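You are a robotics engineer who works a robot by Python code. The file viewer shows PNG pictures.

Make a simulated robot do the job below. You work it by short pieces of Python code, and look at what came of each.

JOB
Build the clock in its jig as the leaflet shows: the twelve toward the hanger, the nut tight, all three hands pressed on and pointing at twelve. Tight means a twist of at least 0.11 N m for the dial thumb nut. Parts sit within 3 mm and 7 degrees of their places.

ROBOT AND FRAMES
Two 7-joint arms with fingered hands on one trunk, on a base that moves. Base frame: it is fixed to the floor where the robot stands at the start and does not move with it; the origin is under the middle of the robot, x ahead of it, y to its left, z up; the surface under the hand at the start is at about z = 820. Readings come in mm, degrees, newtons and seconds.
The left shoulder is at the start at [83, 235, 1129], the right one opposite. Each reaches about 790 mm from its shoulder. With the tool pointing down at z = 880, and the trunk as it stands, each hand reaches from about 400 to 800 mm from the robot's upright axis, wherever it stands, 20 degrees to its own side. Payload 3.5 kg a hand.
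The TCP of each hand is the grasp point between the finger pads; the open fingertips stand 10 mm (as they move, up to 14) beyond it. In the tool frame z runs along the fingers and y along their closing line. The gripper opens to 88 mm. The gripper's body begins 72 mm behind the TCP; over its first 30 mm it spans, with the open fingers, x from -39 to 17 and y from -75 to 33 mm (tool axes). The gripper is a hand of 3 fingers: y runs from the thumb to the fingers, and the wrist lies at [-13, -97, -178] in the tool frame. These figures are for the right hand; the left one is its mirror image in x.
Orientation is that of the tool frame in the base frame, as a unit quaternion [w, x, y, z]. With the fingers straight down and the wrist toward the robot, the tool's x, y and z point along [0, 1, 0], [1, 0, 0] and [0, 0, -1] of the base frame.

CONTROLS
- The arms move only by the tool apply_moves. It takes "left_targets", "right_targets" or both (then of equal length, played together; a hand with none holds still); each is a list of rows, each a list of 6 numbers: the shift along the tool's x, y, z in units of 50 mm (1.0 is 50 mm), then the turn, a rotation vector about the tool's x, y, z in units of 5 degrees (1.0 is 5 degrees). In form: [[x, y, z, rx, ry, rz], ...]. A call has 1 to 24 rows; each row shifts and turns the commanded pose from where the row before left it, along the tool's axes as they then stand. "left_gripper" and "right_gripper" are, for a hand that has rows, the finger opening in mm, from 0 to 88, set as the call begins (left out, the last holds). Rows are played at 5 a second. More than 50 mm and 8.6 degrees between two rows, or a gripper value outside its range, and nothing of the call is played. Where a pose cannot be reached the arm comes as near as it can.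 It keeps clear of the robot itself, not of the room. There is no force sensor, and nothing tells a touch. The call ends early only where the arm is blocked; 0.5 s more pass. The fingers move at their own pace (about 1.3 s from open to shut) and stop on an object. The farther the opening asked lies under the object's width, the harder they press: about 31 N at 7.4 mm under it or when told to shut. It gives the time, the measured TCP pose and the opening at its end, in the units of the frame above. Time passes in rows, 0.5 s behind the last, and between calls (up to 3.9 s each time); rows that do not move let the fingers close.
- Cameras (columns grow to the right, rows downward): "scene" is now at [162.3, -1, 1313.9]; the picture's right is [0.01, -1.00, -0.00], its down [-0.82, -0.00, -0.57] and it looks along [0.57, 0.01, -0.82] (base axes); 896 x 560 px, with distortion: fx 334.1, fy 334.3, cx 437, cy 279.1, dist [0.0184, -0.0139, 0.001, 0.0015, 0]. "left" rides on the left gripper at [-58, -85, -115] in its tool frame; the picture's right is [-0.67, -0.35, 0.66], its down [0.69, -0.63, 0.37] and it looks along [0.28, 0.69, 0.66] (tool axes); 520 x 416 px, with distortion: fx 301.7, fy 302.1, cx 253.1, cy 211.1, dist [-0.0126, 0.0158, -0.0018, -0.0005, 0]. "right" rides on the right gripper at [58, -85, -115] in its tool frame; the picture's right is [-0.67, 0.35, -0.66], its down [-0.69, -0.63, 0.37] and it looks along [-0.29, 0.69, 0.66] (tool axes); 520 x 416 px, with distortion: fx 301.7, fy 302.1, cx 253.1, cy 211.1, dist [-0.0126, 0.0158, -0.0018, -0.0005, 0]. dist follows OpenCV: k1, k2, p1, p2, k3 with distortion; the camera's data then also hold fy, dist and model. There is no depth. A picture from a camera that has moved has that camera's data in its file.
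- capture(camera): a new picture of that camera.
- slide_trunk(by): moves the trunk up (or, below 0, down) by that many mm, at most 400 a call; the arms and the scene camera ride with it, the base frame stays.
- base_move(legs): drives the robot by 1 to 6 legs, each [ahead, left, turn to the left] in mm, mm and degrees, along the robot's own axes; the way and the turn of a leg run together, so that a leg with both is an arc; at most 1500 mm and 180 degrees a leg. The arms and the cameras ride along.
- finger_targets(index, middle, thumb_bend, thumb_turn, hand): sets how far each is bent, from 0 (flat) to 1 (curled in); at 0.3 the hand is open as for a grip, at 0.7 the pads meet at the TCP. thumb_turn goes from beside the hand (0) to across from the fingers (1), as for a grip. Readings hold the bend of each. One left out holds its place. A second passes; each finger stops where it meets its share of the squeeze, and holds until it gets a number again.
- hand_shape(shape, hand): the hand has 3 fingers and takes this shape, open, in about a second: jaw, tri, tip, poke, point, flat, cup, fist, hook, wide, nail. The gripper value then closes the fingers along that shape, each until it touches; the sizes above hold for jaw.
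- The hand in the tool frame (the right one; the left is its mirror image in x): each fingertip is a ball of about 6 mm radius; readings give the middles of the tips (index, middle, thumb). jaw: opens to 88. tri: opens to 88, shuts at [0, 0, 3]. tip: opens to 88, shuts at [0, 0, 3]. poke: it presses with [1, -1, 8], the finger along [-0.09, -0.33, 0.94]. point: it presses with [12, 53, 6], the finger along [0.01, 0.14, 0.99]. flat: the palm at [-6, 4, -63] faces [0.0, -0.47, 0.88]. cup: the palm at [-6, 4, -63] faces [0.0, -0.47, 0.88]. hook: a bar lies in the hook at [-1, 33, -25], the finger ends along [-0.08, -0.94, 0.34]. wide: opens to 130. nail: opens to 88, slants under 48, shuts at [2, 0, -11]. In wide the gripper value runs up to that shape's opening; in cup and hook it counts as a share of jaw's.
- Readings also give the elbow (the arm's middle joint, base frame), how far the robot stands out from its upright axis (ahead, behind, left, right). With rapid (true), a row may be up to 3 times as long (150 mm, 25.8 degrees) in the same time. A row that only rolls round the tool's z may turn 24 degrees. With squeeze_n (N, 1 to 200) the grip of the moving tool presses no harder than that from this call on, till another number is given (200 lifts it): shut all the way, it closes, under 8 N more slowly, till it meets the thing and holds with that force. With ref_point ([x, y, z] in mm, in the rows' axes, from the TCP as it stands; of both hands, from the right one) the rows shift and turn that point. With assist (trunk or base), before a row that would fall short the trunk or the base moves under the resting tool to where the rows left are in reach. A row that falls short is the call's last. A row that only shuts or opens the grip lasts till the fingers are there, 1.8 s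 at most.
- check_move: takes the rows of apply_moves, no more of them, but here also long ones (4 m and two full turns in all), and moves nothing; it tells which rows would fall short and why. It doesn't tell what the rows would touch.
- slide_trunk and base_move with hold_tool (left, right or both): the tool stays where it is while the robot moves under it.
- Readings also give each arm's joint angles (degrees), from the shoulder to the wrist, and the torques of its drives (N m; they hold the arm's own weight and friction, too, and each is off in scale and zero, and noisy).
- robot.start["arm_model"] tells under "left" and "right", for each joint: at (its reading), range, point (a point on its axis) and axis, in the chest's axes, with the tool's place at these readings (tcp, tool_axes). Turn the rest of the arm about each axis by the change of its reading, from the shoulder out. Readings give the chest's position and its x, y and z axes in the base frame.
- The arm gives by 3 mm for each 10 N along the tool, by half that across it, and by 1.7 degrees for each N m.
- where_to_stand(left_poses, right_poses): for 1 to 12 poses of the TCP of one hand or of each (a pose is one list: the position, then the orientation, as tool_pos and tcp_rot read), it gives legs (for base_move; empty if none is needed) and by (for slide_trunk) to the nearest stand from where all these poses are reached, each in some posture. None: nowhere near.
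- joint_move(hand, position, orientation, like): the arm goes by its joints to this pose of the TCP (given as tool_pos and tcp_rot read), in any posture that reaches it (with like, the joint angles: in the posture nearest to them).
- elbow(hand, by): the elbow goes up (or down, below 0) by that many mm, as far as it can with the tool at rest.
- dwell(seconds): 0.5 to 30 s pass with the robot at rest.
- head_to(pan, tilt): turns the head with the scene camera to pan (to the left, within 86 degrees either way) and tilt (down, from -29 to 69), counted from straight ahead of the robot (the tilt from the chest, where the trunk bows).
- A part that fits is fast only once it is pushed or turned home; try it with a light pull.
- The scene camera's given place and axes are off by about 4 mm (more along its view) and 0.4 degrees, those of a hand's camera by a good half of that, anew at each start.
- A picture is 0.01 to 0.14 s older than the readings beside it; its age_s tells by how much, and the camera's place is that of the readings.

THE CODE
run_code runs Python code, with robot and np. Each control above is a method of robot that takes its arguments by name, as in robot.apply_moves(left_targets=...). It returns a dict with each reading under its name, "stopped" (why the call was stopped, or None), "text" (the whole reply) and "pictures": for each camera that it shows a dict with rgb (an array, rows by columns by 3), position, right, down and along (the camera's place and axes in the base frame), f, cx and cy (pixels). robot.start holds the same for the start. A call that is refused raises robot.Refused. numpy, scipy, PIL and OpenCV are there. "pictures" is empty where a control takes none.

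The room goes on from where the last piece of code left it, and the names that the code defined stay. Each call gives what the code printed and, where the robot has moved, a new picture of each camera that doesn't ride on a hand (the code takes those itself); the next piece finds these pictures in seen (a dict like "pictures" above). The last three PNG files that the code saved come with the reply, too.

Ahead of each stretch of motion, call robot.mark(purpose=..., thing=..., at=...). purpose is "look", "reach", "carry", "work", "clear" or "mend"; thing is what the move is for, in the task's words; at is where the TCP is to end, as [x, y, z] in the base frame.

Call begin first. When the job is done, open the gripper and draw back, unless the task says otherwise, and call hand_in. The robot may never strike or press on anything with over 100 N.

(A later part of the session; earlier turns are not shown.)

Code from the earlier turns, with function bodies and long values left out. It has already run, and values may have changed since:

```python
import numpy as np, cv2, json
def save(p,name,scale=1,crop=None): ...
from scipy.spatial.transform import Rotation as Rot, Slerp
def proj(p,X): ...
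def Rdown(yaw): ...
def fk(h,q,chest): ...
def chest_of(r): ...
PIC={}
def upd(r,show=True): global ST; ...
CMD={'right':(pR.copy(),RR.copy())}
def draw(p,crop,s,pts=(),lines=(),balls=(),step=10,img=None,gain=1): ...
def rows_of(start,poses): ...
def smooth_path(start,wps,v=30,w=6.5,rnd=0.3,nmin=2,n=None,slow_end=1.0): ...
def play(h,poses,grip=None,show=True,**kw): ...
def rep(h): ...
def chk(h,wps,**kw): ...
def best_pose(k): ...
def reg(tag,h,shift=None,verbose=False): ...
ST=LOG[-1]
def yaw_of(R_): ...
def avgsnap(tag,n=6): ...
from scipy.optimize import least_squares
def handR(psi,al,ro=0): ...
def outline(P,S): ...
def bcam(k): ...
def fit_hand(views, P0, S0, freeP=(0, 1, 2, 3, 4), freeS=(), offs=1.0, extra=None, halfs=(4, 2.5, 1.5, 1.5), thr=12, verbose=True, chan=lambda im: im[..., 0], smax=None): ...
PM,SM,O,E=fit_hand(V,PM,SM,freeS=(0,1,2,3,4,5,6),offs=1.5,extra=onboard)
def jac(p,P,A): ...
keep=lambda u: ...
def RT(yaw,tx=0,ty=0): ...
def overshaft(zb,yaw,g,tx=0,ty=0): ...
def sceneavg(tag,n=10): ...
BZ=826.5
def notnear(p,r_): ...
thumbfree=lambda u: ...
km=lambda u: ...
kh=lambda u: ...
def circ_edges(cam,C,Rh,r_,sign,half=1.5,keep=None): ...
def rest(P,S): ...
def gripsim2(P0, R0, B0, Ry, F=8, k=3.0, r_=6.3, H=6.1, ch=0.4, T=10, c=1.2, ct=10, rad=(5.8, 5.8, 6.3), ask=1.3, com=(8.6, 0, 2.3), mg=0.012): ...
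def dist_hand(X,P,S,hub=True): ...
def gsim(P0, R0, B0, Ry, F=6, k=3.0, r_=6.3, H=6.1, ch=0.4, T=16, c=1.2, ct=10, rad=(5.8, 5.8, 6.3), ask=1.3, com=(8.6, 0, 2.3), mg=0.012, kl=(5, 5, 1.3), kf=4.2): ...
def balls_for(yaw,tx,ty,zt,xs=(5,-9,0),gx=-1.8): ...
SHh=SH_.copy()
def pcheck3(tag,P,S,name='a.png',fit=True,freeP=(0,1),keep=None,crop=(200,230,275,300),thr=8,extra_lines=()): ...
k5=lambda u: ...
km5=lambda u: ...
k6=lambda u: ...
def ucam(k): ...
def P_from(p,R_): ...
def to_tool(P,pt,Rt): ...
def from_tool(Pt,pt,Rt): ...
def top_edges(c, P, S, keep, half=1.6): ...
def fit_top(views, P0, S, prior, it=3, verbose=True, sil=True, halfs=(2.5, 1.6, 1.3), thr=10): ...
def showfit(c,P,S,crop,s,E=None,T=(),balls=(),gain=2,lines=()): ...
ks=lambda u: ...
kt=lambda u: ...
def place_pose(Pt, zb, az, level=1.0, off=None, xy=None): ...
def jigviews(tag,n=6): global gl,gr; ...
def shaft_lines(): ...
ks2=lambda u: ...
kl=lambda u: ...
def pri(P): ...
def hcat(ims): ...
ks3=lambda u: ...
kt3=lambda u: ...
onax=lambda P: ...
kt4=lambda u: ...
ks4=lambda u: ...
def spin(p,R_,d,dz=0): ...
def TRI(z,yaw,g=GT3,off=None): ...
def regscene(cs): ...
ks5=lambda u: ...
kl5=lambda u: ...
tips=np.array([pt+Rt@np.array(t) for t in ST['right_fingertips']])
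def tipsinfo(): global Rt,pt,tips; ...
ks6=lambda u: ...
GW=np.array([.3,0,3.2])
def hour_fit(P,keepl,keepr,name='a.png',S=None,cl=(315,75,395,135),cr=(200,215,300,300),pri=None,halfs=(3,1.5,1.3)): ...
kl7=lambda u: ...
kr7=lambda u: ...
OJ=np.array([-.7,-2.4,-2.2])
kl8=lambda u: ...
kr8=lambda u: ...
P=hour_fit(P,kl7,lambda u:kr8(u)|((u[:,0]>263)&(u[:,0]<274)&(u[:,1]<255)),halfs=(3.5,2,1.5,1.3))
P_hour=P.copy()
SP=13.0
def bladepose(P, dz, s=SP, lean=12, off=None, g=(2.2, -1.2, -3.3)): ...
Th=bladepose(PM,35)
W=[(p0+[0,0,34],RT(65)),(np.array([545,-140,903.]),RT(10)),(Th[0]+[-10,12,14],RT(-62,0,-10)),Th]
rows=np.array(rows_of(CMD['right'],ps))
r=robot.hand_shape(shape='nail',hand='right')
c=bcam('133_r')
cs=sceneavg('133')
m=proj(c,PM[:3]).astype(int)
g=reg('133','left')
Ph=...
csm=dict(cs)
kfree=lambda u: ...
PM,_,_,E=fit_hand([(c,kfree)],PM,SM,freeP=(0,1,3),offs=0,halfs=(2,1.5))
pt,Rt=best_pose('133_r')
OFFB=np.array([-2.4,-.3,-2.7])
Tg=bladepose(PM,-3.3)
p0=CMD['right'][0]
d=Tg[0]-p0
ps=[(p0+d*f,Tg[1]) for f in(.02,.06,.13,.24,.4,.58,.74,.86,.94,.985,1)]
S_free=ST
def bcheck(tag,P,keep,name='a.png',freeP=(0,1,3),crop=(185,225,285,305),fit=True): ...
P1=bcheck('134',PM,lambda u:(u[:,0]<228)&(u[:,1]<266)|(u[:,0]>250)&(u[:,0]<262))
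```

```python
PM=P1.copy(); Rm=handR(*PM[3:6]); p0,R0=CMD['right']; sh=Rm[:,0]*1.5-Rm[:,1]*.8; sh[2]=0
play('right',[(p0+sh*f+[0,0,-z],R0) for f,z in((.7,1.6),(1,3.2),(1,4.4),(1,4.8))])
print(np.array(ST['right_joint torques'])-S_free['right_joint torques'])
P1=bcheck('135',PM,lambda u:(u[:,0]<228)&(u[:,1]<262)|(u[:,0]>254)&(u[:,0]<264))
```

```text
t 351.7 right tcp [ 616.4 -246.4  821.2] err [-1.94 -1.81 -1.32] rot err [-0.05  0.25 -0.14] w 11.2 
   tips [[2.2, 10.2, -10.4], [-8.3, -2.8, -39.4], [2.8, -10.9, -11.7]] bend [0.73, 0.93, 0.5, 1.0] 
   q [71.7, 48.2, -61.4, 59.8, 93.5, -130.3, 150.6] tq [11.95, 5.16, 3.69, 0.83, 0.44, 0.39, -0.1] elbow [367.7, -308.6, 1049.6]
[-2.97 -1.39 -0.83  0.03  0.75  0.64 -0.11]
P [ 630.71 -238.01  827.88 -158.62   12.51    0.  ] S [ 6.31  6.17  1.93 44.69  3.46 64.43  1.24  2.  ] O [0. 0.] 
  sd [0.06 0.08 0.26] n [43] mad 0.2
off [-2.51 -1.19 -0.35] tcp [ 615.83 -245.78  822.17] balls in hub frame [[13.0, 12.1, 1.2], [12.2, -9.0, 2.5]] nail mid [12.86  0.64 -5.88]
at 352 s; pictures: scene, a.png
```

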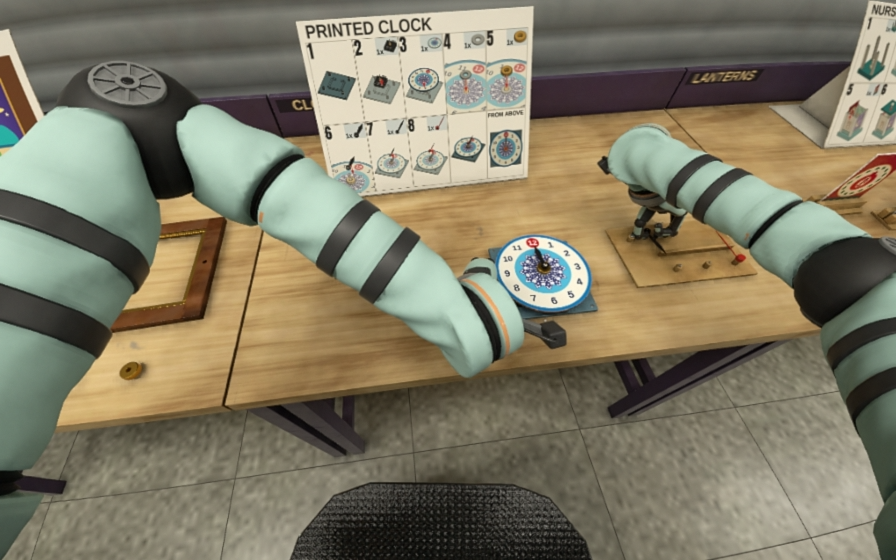

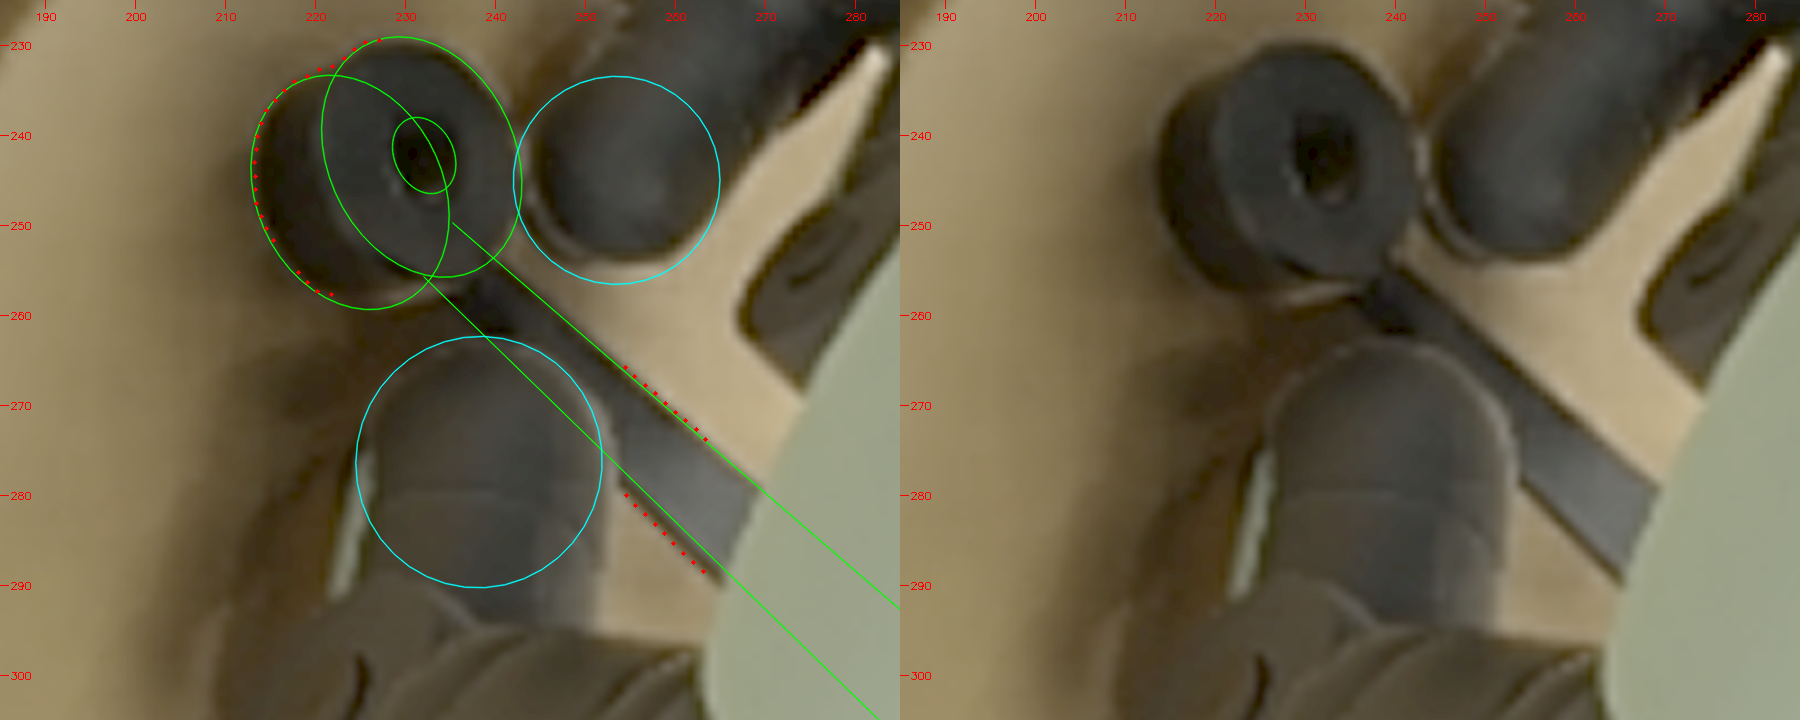

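```python
p0,R0=CMD['right']; sh=-Rm[:,1]*.4; sh[2]=0
play('right',[(p0+[0,0,2.5],R0),(p0+sh+[0,0,4.2],R0)])
P1=bcheck('136',PM,lambda u:(u[:,0]<228)&(u[:,1]<262)|(u[:,0]>254)&(u[:,0]<264))
def handz(tag): 
    p=PIC[tag+'_r']; return p['state']['right_tool_pos'][2],best_pose(tag+'_r')[0][2]*2-p['state']['right_tool_pos'][2],fk('right',p['state']['right_joint angles'],chest_of(p['state']))[0][2]
for t in('134','135','136'): print(t,np.round(handz(t),2))
```

```text
t 352.5 right tcp [ 616.5 -245.4  824.2] err [-1.69 -1.18 -2.52] rot err [-0.05  0.25 -0.14] w 9.8 
   tips [[2.5, 12.3, -8.7], [-8.3, -2.8, -39.4], [2.8, -10.9, -11.7]] bend [0.72, 0.93, 0.5, 1.0] 
   q [71.8, 48.5, -61.4, 60.4, 94.2, -131.1, 151.3] tq [15.39, 5.26, 4.65, 0.95, 0.17, -0.06, -0.03] elbow [366.3, -307.3, 1051.1]
P [ 631.17 -238.    827.88 -158.9    12.51    0.  ] S [ 6.31  6.17  1.93 44.69  3.46 64.43  1.24  2.  ] O [0. 0.] 
  sd [0.06 0.07 0.24] n [45] mad 0.11
off [-2.13 -1.2  -2.6 ] tcp [ 616.06 -245.42  824.13] balls in hub frame [[13.2, 13.8, 1.4], [12.8, -9.4, 4.4]] nail mid [13.38  0.3  -3.98]
134 [825.6  825.81 828.39]
135 [821.2  823.14 825.82]
136 [824.2  824.06 827.65]
at 353 s; pictures: scene, a.png
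```

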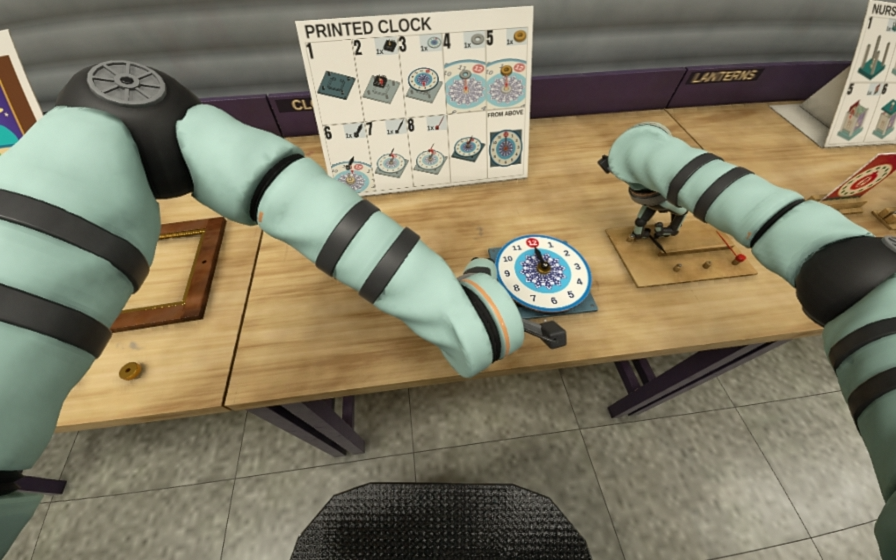

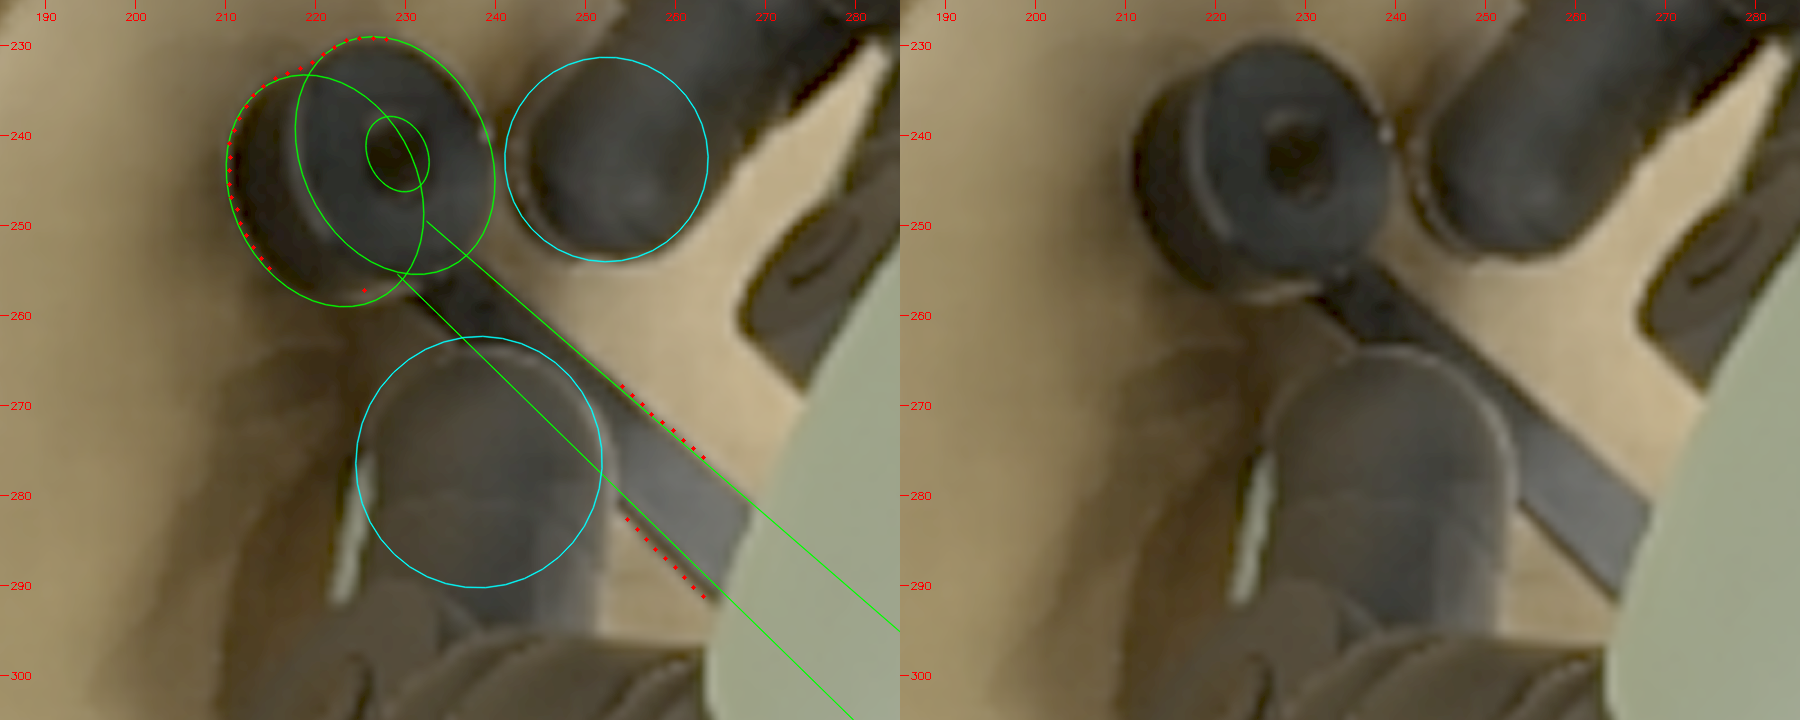

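```python
PMx=bcheck('137',PM,keep)
save(PIC['137_r']['avg'],'b.png',2)
```

```text
P [ 631.24 -238.08  827.88 -156.99   12.51    0.  ] S [ 6.31  6.17  1.93 44.69  3.46 64.43  1.24  2.  ] O [0. 0.] 
  sd [0.05 0.06 0.69] n [52] mad 0.12
off [-2.13 -1.2  -2.6 ] tcp [ 616.06 -245.42  824.13] balls in hub frame [[13.6, 13.3, 1.3], [12.5, -9.9, 4.5]] nail mid [13.4  -0.27 -3.99]
at 353 s; pictures: a.png, b.png
```

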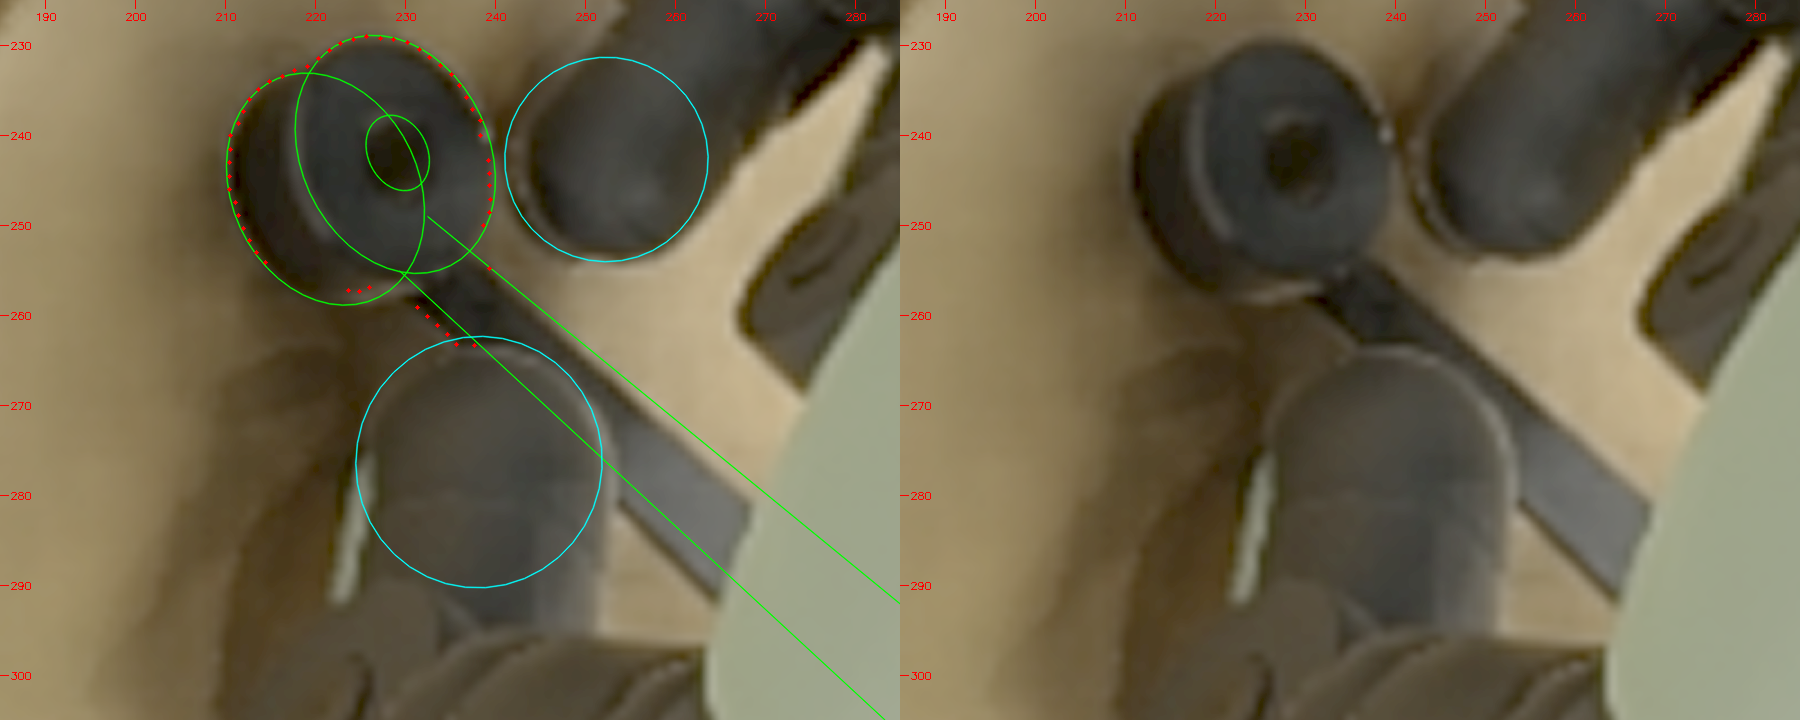

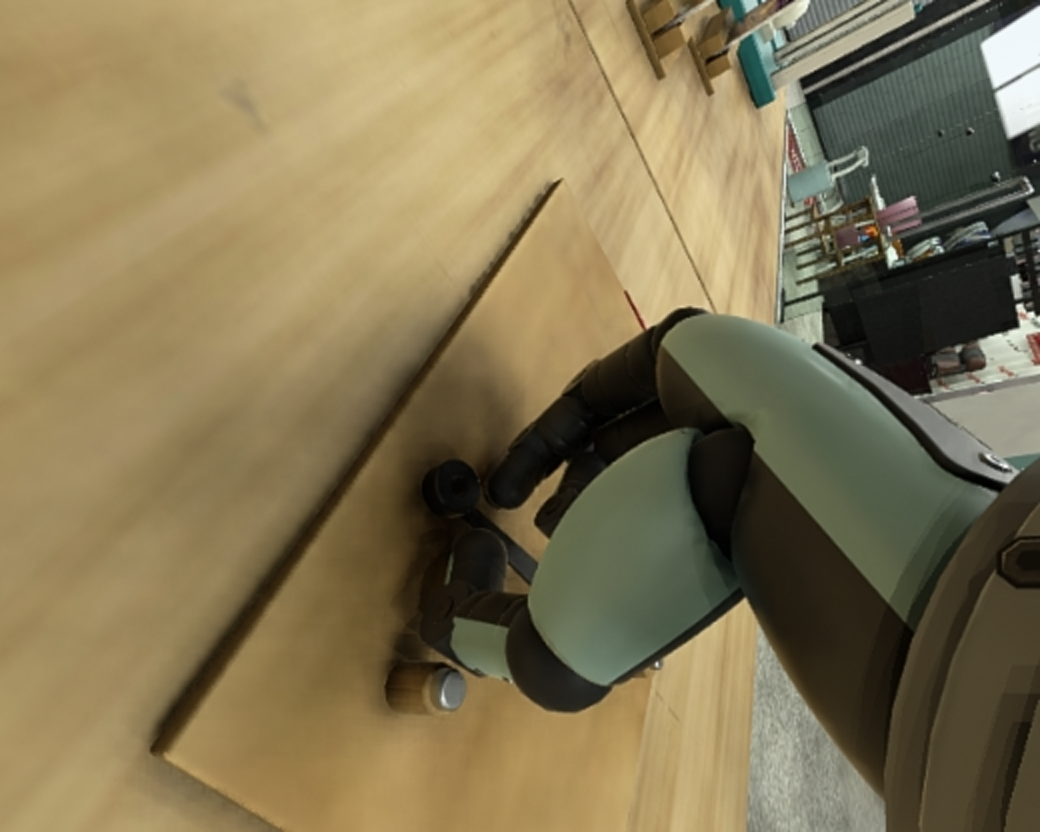

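```python
robot.mark(purpose='reach',thing='minute hand',at=[616,-245,825])
p0,R0=CMD['right']
ps=[(p0+[0,0,.7*min(1,(i+1)/2)],R0) for i in range(7)]
play('right',ps,grip=0,squeeze_n=6)
print(ST['right_fingertips'],ST['right_gripper_width'])
PMx=bcheck('138',PM,lambda u:(u[:,1]<292)&(u[:,0]<232),freeP=(0,1,2))
```

```text
t 354.1 right tcp [ 617.4 -245.6  825.5] err [-0.79 -1.38 -1.92] rot err [-0.16  0.23 -0.02] w 0.5 
   tips [[3.9, 4.1, -10.7], [-7.3, -3.1, -46.5], [2.1, -7.1, -12.8]] bend [0.76, 0.98, 0.52, 1.0] 
   q [71.9, 48.5, -61.4, 60.3, 94.2, -131.0, 151.0] tq [14.81, 6.19, 4.36, 1.04, -0.18, -0.14, 0.04] elbow [372.1, -304.2, 1050.3]
[[3.9, 4.1, -10.7], [-7.3, -3.1, -46.5], [2.1, -7.1, -12.8]] 0.5
P [ 632.01 -235.61  829.4  -158.66   12.51    0.  ] S [ 6.31  6.17  1.93 44.69  3.46 64.43  1.24  2.  ] O [0. 0.] 
  sd [0.29 1.27 1.32] n [32] mad 0.18
off [-1.16 -1.95 -2.04] tcp [ 617.04 -246.16  825.38] balls in hub frame [[12.7, 8.5, 3.0], [14.4, -2.7, 5.0]] nail mid [14.3   3.19 -4.46]
at 354 s; pictures: scene, a.png
```

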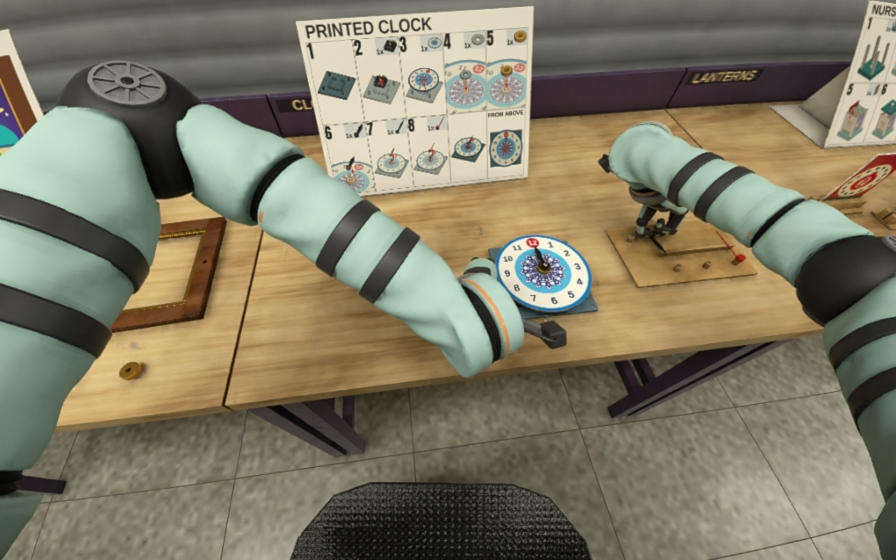

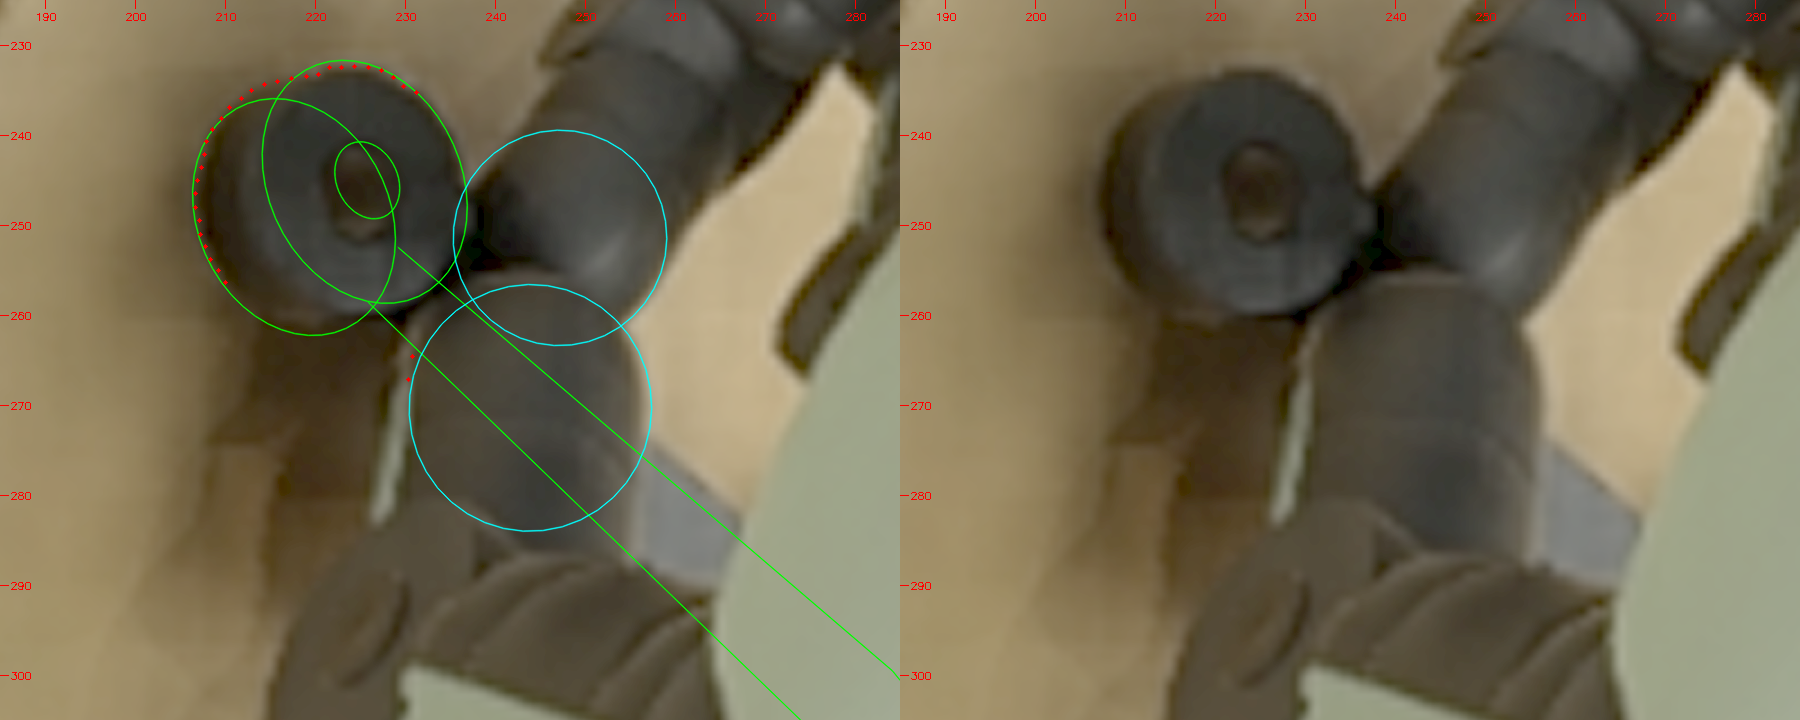

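```python
robot.mark(purpose='carry',thing='minute hand',at=[617,-246,832])
p0,R0=CMD['right']
ps=[(p0+[0,0,z],R0) for z in (1,3,5.5,7,7)]
play('right',ps)
avgsnap('139',6)
c=ucam('139_r'); c8=ucam('138_r'); crop=(185,220,285,305)
save(hcat([draw(c8,crop,9,gain=2.2,img=c8['avg']),draw(c,crop,9,gain=2.2,img=c['avg'])]),'a.png',1)
save(PIC['139_r']['avg'],'b.png',2)
```

```text
t 355.2 right tcp [ 615.7 -244.4  831.7] err [-2.49 -0.18 -2.72] rot err [-0.16  0.23 -0.02] w 0.0 
   tips [[3.9, 4.1, -10.7], [-7.3, -3.1, -46.5], [3.3, -4.5, -12.7]] bend [0.76, 0.98, 0.54, 1.0] 
   q [72.3, 49.1, -61.3, 61.3, 95.5, -132.4, 152.1] tq [15.56, 6.97, 4.47, 0.56, -0.26, -0.29, 0.04] elbow [365.6, -305.0, 1055.4]
at 355 s; pictures: scene, a.png, b.png
```

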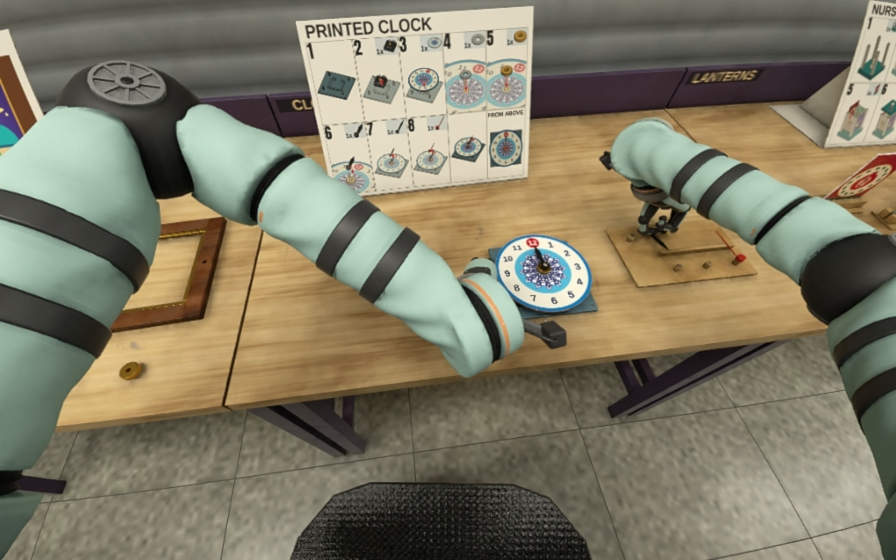

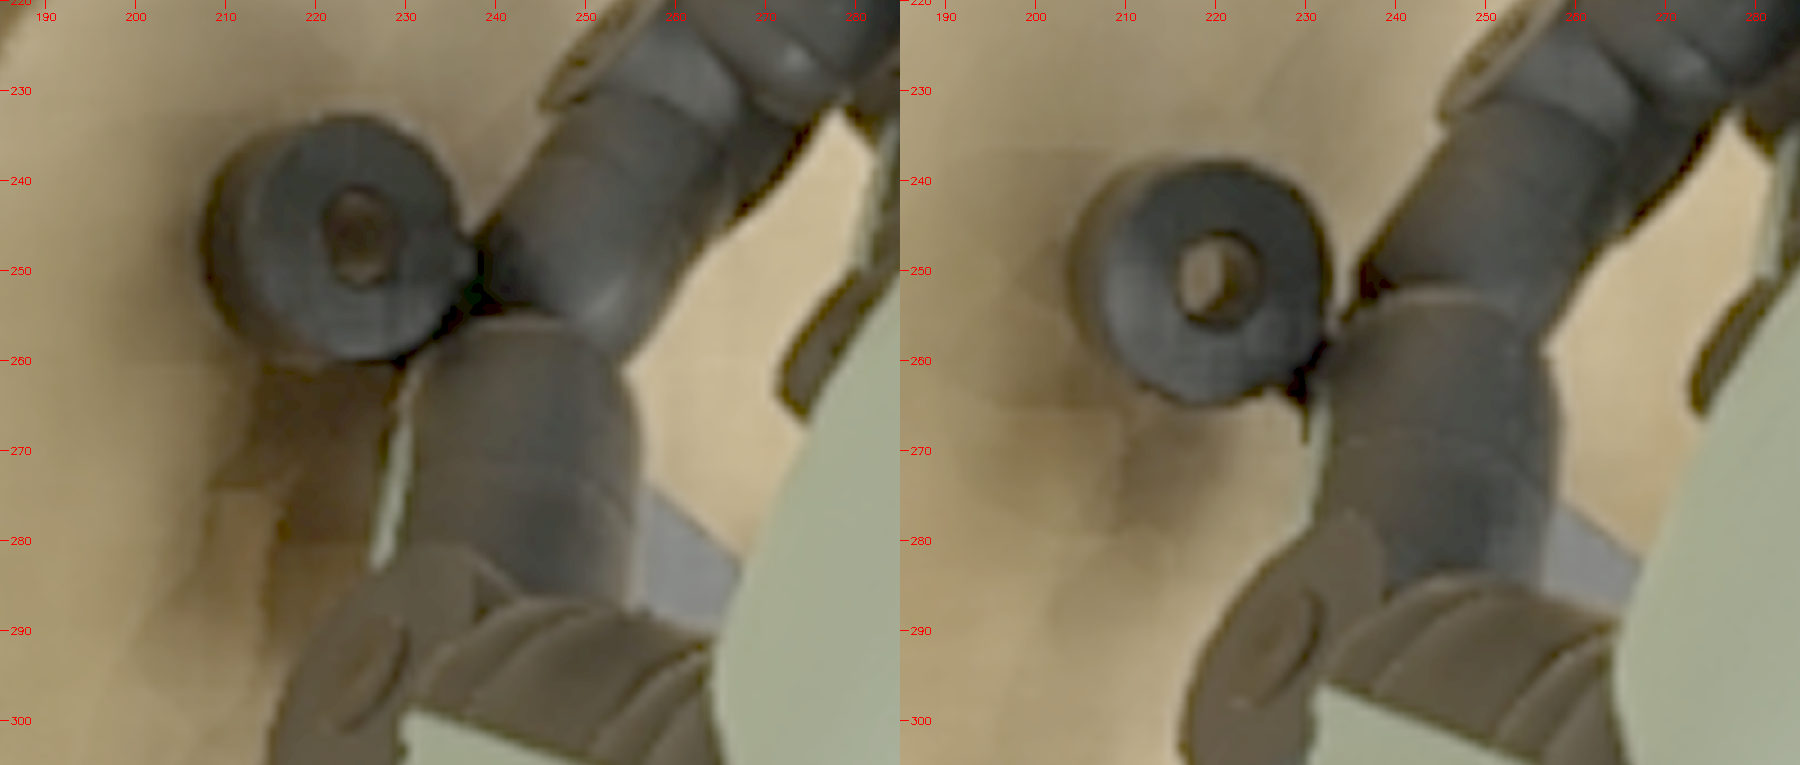

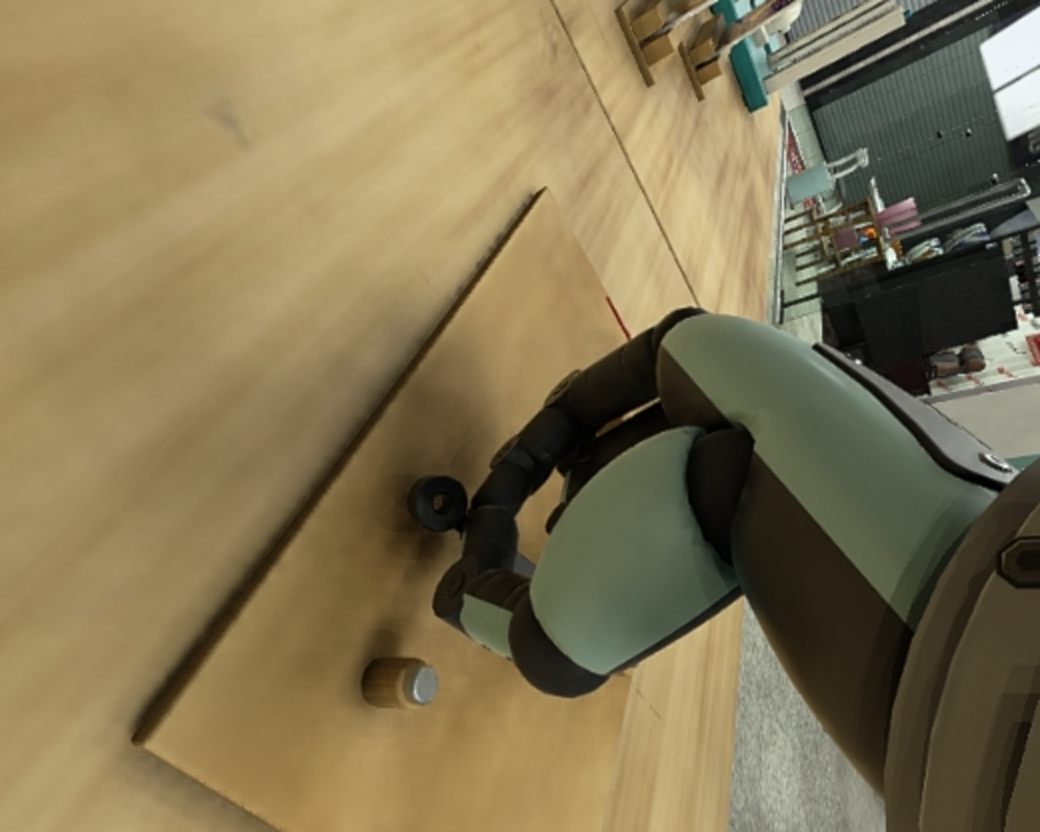

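```python
pt,Rt=best_pose('139_r'); cb=bcam('139_r')
Pt0=to_tool(PM,*best_pose('137_r')); print('before',Pt0)
for k in ('138_r','139_r'):
    c=ucam(k)
    best=None
    Pi=Pt0.copy(); Pi[5]=0
    # coarse search with hub top centre and silhouette
    tc={'138_r':(224.5,246),'139_r':(220.3,251)}[k]
    def res(x):
        Rh=handR(Pt0[3],x[3],x[4]); top=x[:3]+Rh[:,2]*SM[1]
        bc={'138_r':(218.5,247),'139_r':(216.5,250.6)}[k]
        return np.r_[proj(c,top)-tc,proj(c,x[:3])-bc,(np.linalg.norm(x[:3]-c['position'])-np.linalg.norm(Pt0[:3]-c['position']))*.3]
    s=least_squares(res,np.r_[Pt0[:3],0,0]); print(k,s.x)
    globals()['Pq'+k[:3]]=np.r_[s.x[:3],Pt0[3],s.x[3:]]
sceneavg('139')
print([k for k in PIC if k.startswith('139')])
```

```text
before [  15.37    2.34    7.16 -179.54    0.32    0.1 ]
138_r [16.32  2.64  6.57 -0.25 16.1 ]
139_r [15.88  4.22  5.58  4.21 26.22]
['139_l', '139_r', '139_s']
at 355 s; pictures: none, as the robot has not moved
```

```python
c=ucam('139_r'); crop=(190,225,280,300)
ks=lambda u:((u[:,0]<232)&(u[:,1]<262))|((u[:,0]>258)&(u[:,0]<266)&(u[:,1]<284)&(u[:,1]>270))|((u[:,0]<224)&(u[:,1]<270))
kt=lambda u:(u[:,0]<226)
Pq,Es,Ts=fit_top([(c,ks,kt)],Pq139,SM,lambda P:[(P[2]-5.6)/1.5*.4,(P[3]+179.5)/5*.4],halfs=(2.5,1.6,1.3),thr=8)
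a=showfit(c,Pq,SM,crop,10,Es[0],Ts[0],gain=2.2)
s=PIC['139_s']; Pw=from_tool(Pq,pt,Rt); print(Pw)
sc=dict(s); sc['cx']=s['cx']+4.02; sc['cy']=s['cy']-1.2
b=draw(sc,(625,205,695,265),12,lines=outline(Pw,SM),gain=1.5,img=s.get('avg'))
save(hcat([a,b]),'a.png',1)
save(draw(sc,(625,205,695,265),14,gain=1.7,img=s.get('avg')),'b.png',1)
```

```text
P [  16.3     4.7     6.14 -175.86    2.78   26.06] dr [-0.48  0.95] sd [0.22 0.49 0.72 0.71 0.96 1.08] n 99 mad 0.15
[ 630.51 -234.02  834.31 -154.79   14.97   25.24]
at 355 s; pictures: a.png, b.png
```

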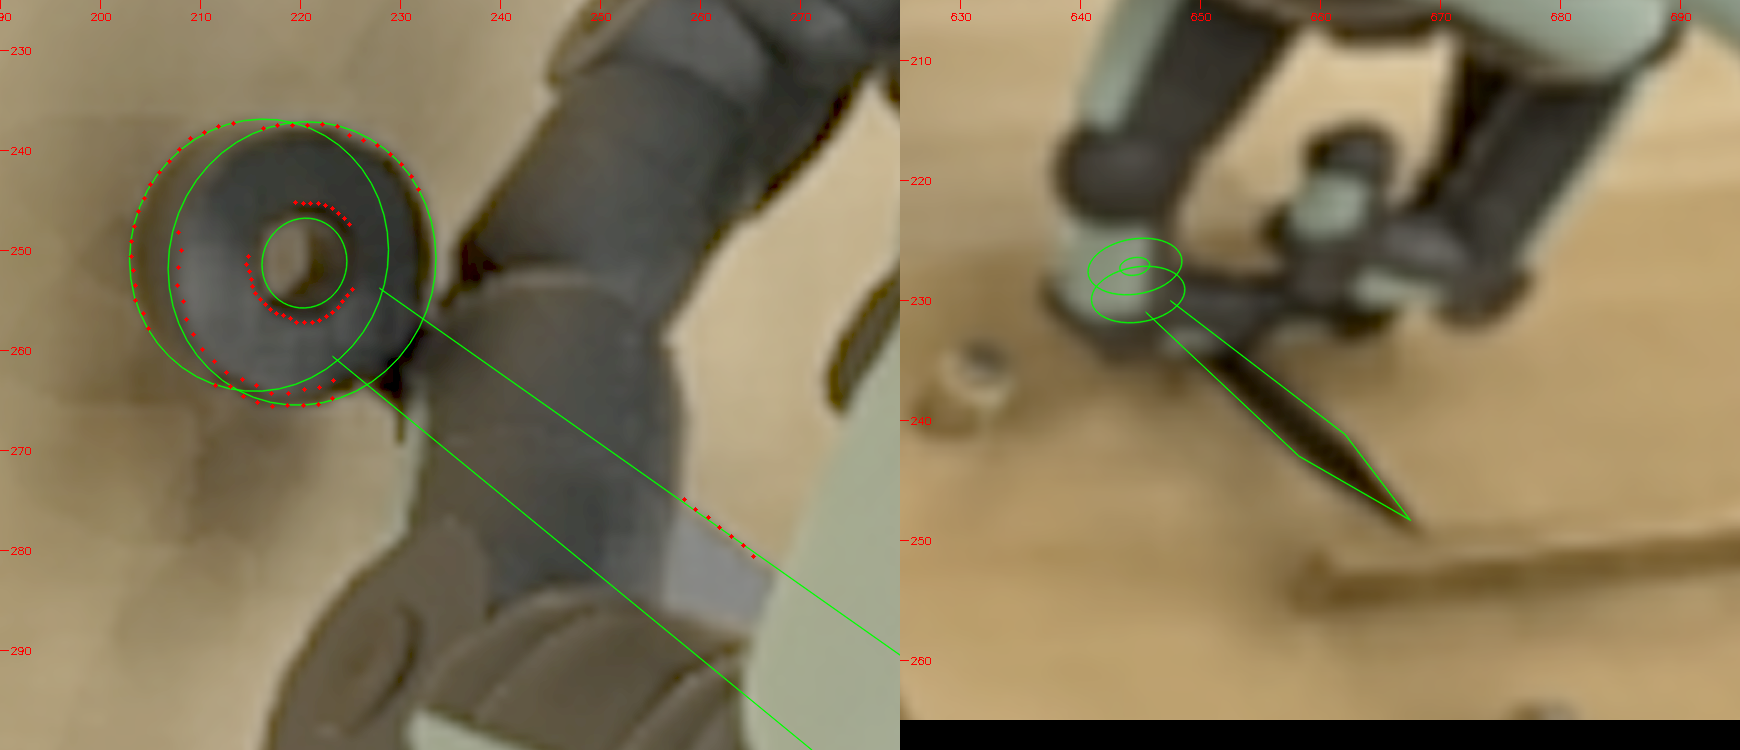

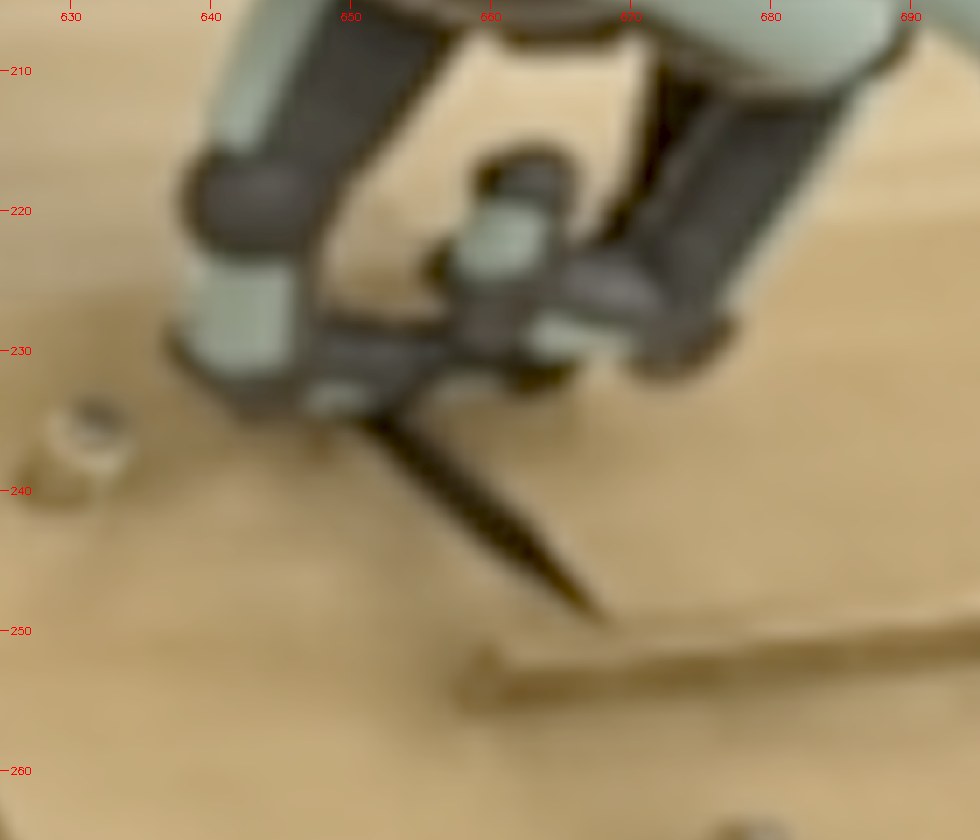

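```python
upd(robot.dwell(seconds=2),False); rep('right')
avgsnap('140',6); c=ucam('140_r')
Pq2,Es,Ts=fit_top([(c,ks,kt)],Pq,SM,lambda P:[(P[2]-5.6)/1.5*.4,(P[3]+179.5)/5*.4],halfs=(2.5,1.6,1.3),thr=8)
d=np.clip(128+3*(PIC['140_r']['avg']-PIC['139_r']['avg']),0,255)
save(hcat([showfit(c,Pq2,SM,crop,10,Es[0],Ts[0],gain=2.2),draw(c,crop,10,img=d)]),'a.png',1)
```

```text
t 357.2 right tcp [ 615.7 -244.4  831.7] err [-2.49 -0.18 -2.72] rot err [-0.16  0.23 -0.02] w 0.0 
   tips [[3.9, 4.1, -10.7], [-7.3, -3.1, -46.5], [3.3, -4.5, -12.7]] bend [0.76, 0.98, 0.54, 1.0] 
   q [72.3, 49.1, -61.3, 61.2, 95.5, -132.4, 152.1] tq [15.04, 6.85, 4.48, 0.57, -0.26, -0.28, 0.05] elbow [365.6, -305.0, 1055.4]
P [  16.32    4.74    6.21 -175.92    2.83   26.09] dr [-0.53  0.91] sd [0.22 0.47 0.7  0.68 0.93 1.1 ] n 99 mad 0.14
at 357 s; pictures: scene, a.png
```

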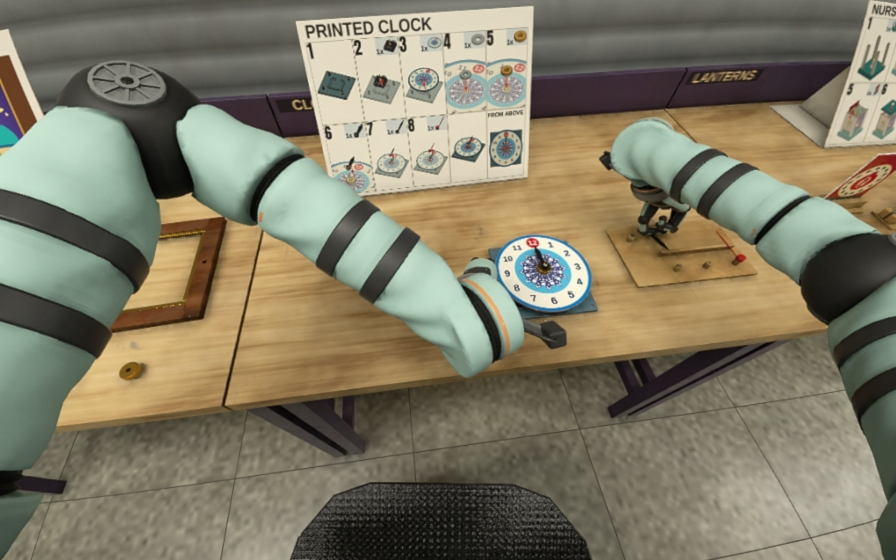

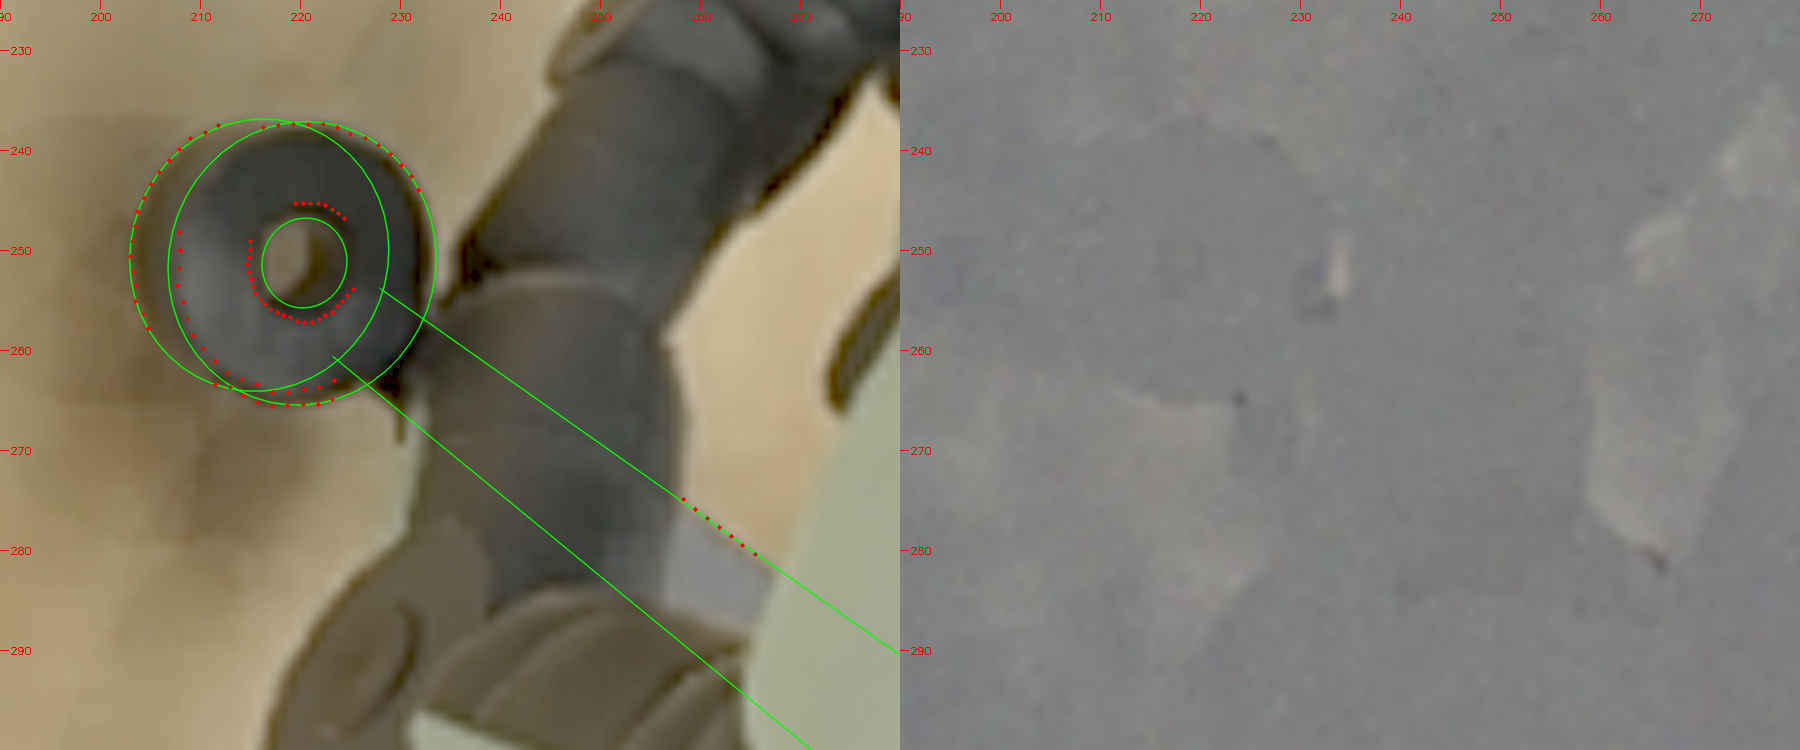

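```python
PtM=Pq2.copy()
H=place_pose(PtM,892,22.7,level=1.0); print(H, yaw_of(H[1]))
p0,R0=CMD['right']
def midR(f):
    # turn about the vertical by the long way, leaning gradually
    Ra=R0; Rb=H[1]; ya=yaw_of(Ra); yb=yaw_of(Rb); 
    La=Rdown(ya).T@Ra; Lb=Rdown(yb).T@Rb
    L=Slerp([0,1],Rot.from_matrix(np.array([La,Lb])))(f).as_matrix()
    return Rdown(ya+(yb-ya)*f)@L
print(yaw_of(R0),yaw_of(H[1]))
wps=[(p0+[-3,3,32],midR(.04)),(np.r_[p0[:2]*.72+H[0][:2]*.28,885],midR(.36)),(np.r_[p0[:2]*.35+H[0][:2]*.65,900],midR(.7)),(H[0]+[0,0,5],midR(.97)),H]
ps=smooth_path(CMD['right'],wps,v=40,w=9.5,rnd=.45,n=24)
rows=np.array(rows_of(CMD['right'],ps)); print(np.abs(rows[:,:3]).max()*50,np.linalg.norm(rows[:,3:],axis=1).max()*5)
print(robot.check_move(right_targets=rows.tolist())['text'])
print(PIC['140_l']['position'],PIC['140_l']['along'])
```

```text
(array([489.34, -48.7 , 886.33]), array([[-0.95, -0.28,  0.12],
       [-0.31,  0.85, -0.42],
       [ 0.01, -0.44, -0.9 ]])) 108.15112333101999
-69.00375969556052 108.15112333101999
21.53857728162445 7.956902593461103
every row is in reach
right fingertips at the last pose, as now bent (base frame): [[481.0, -43.0, 891.0], [489.0, -31.0, 926.0], [484.0, -49.0, 897.0]]
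[282.4 -39.5 989.7] [ 0.7   0.38 -0.6 ]
at 357 s; pictures: scene
```

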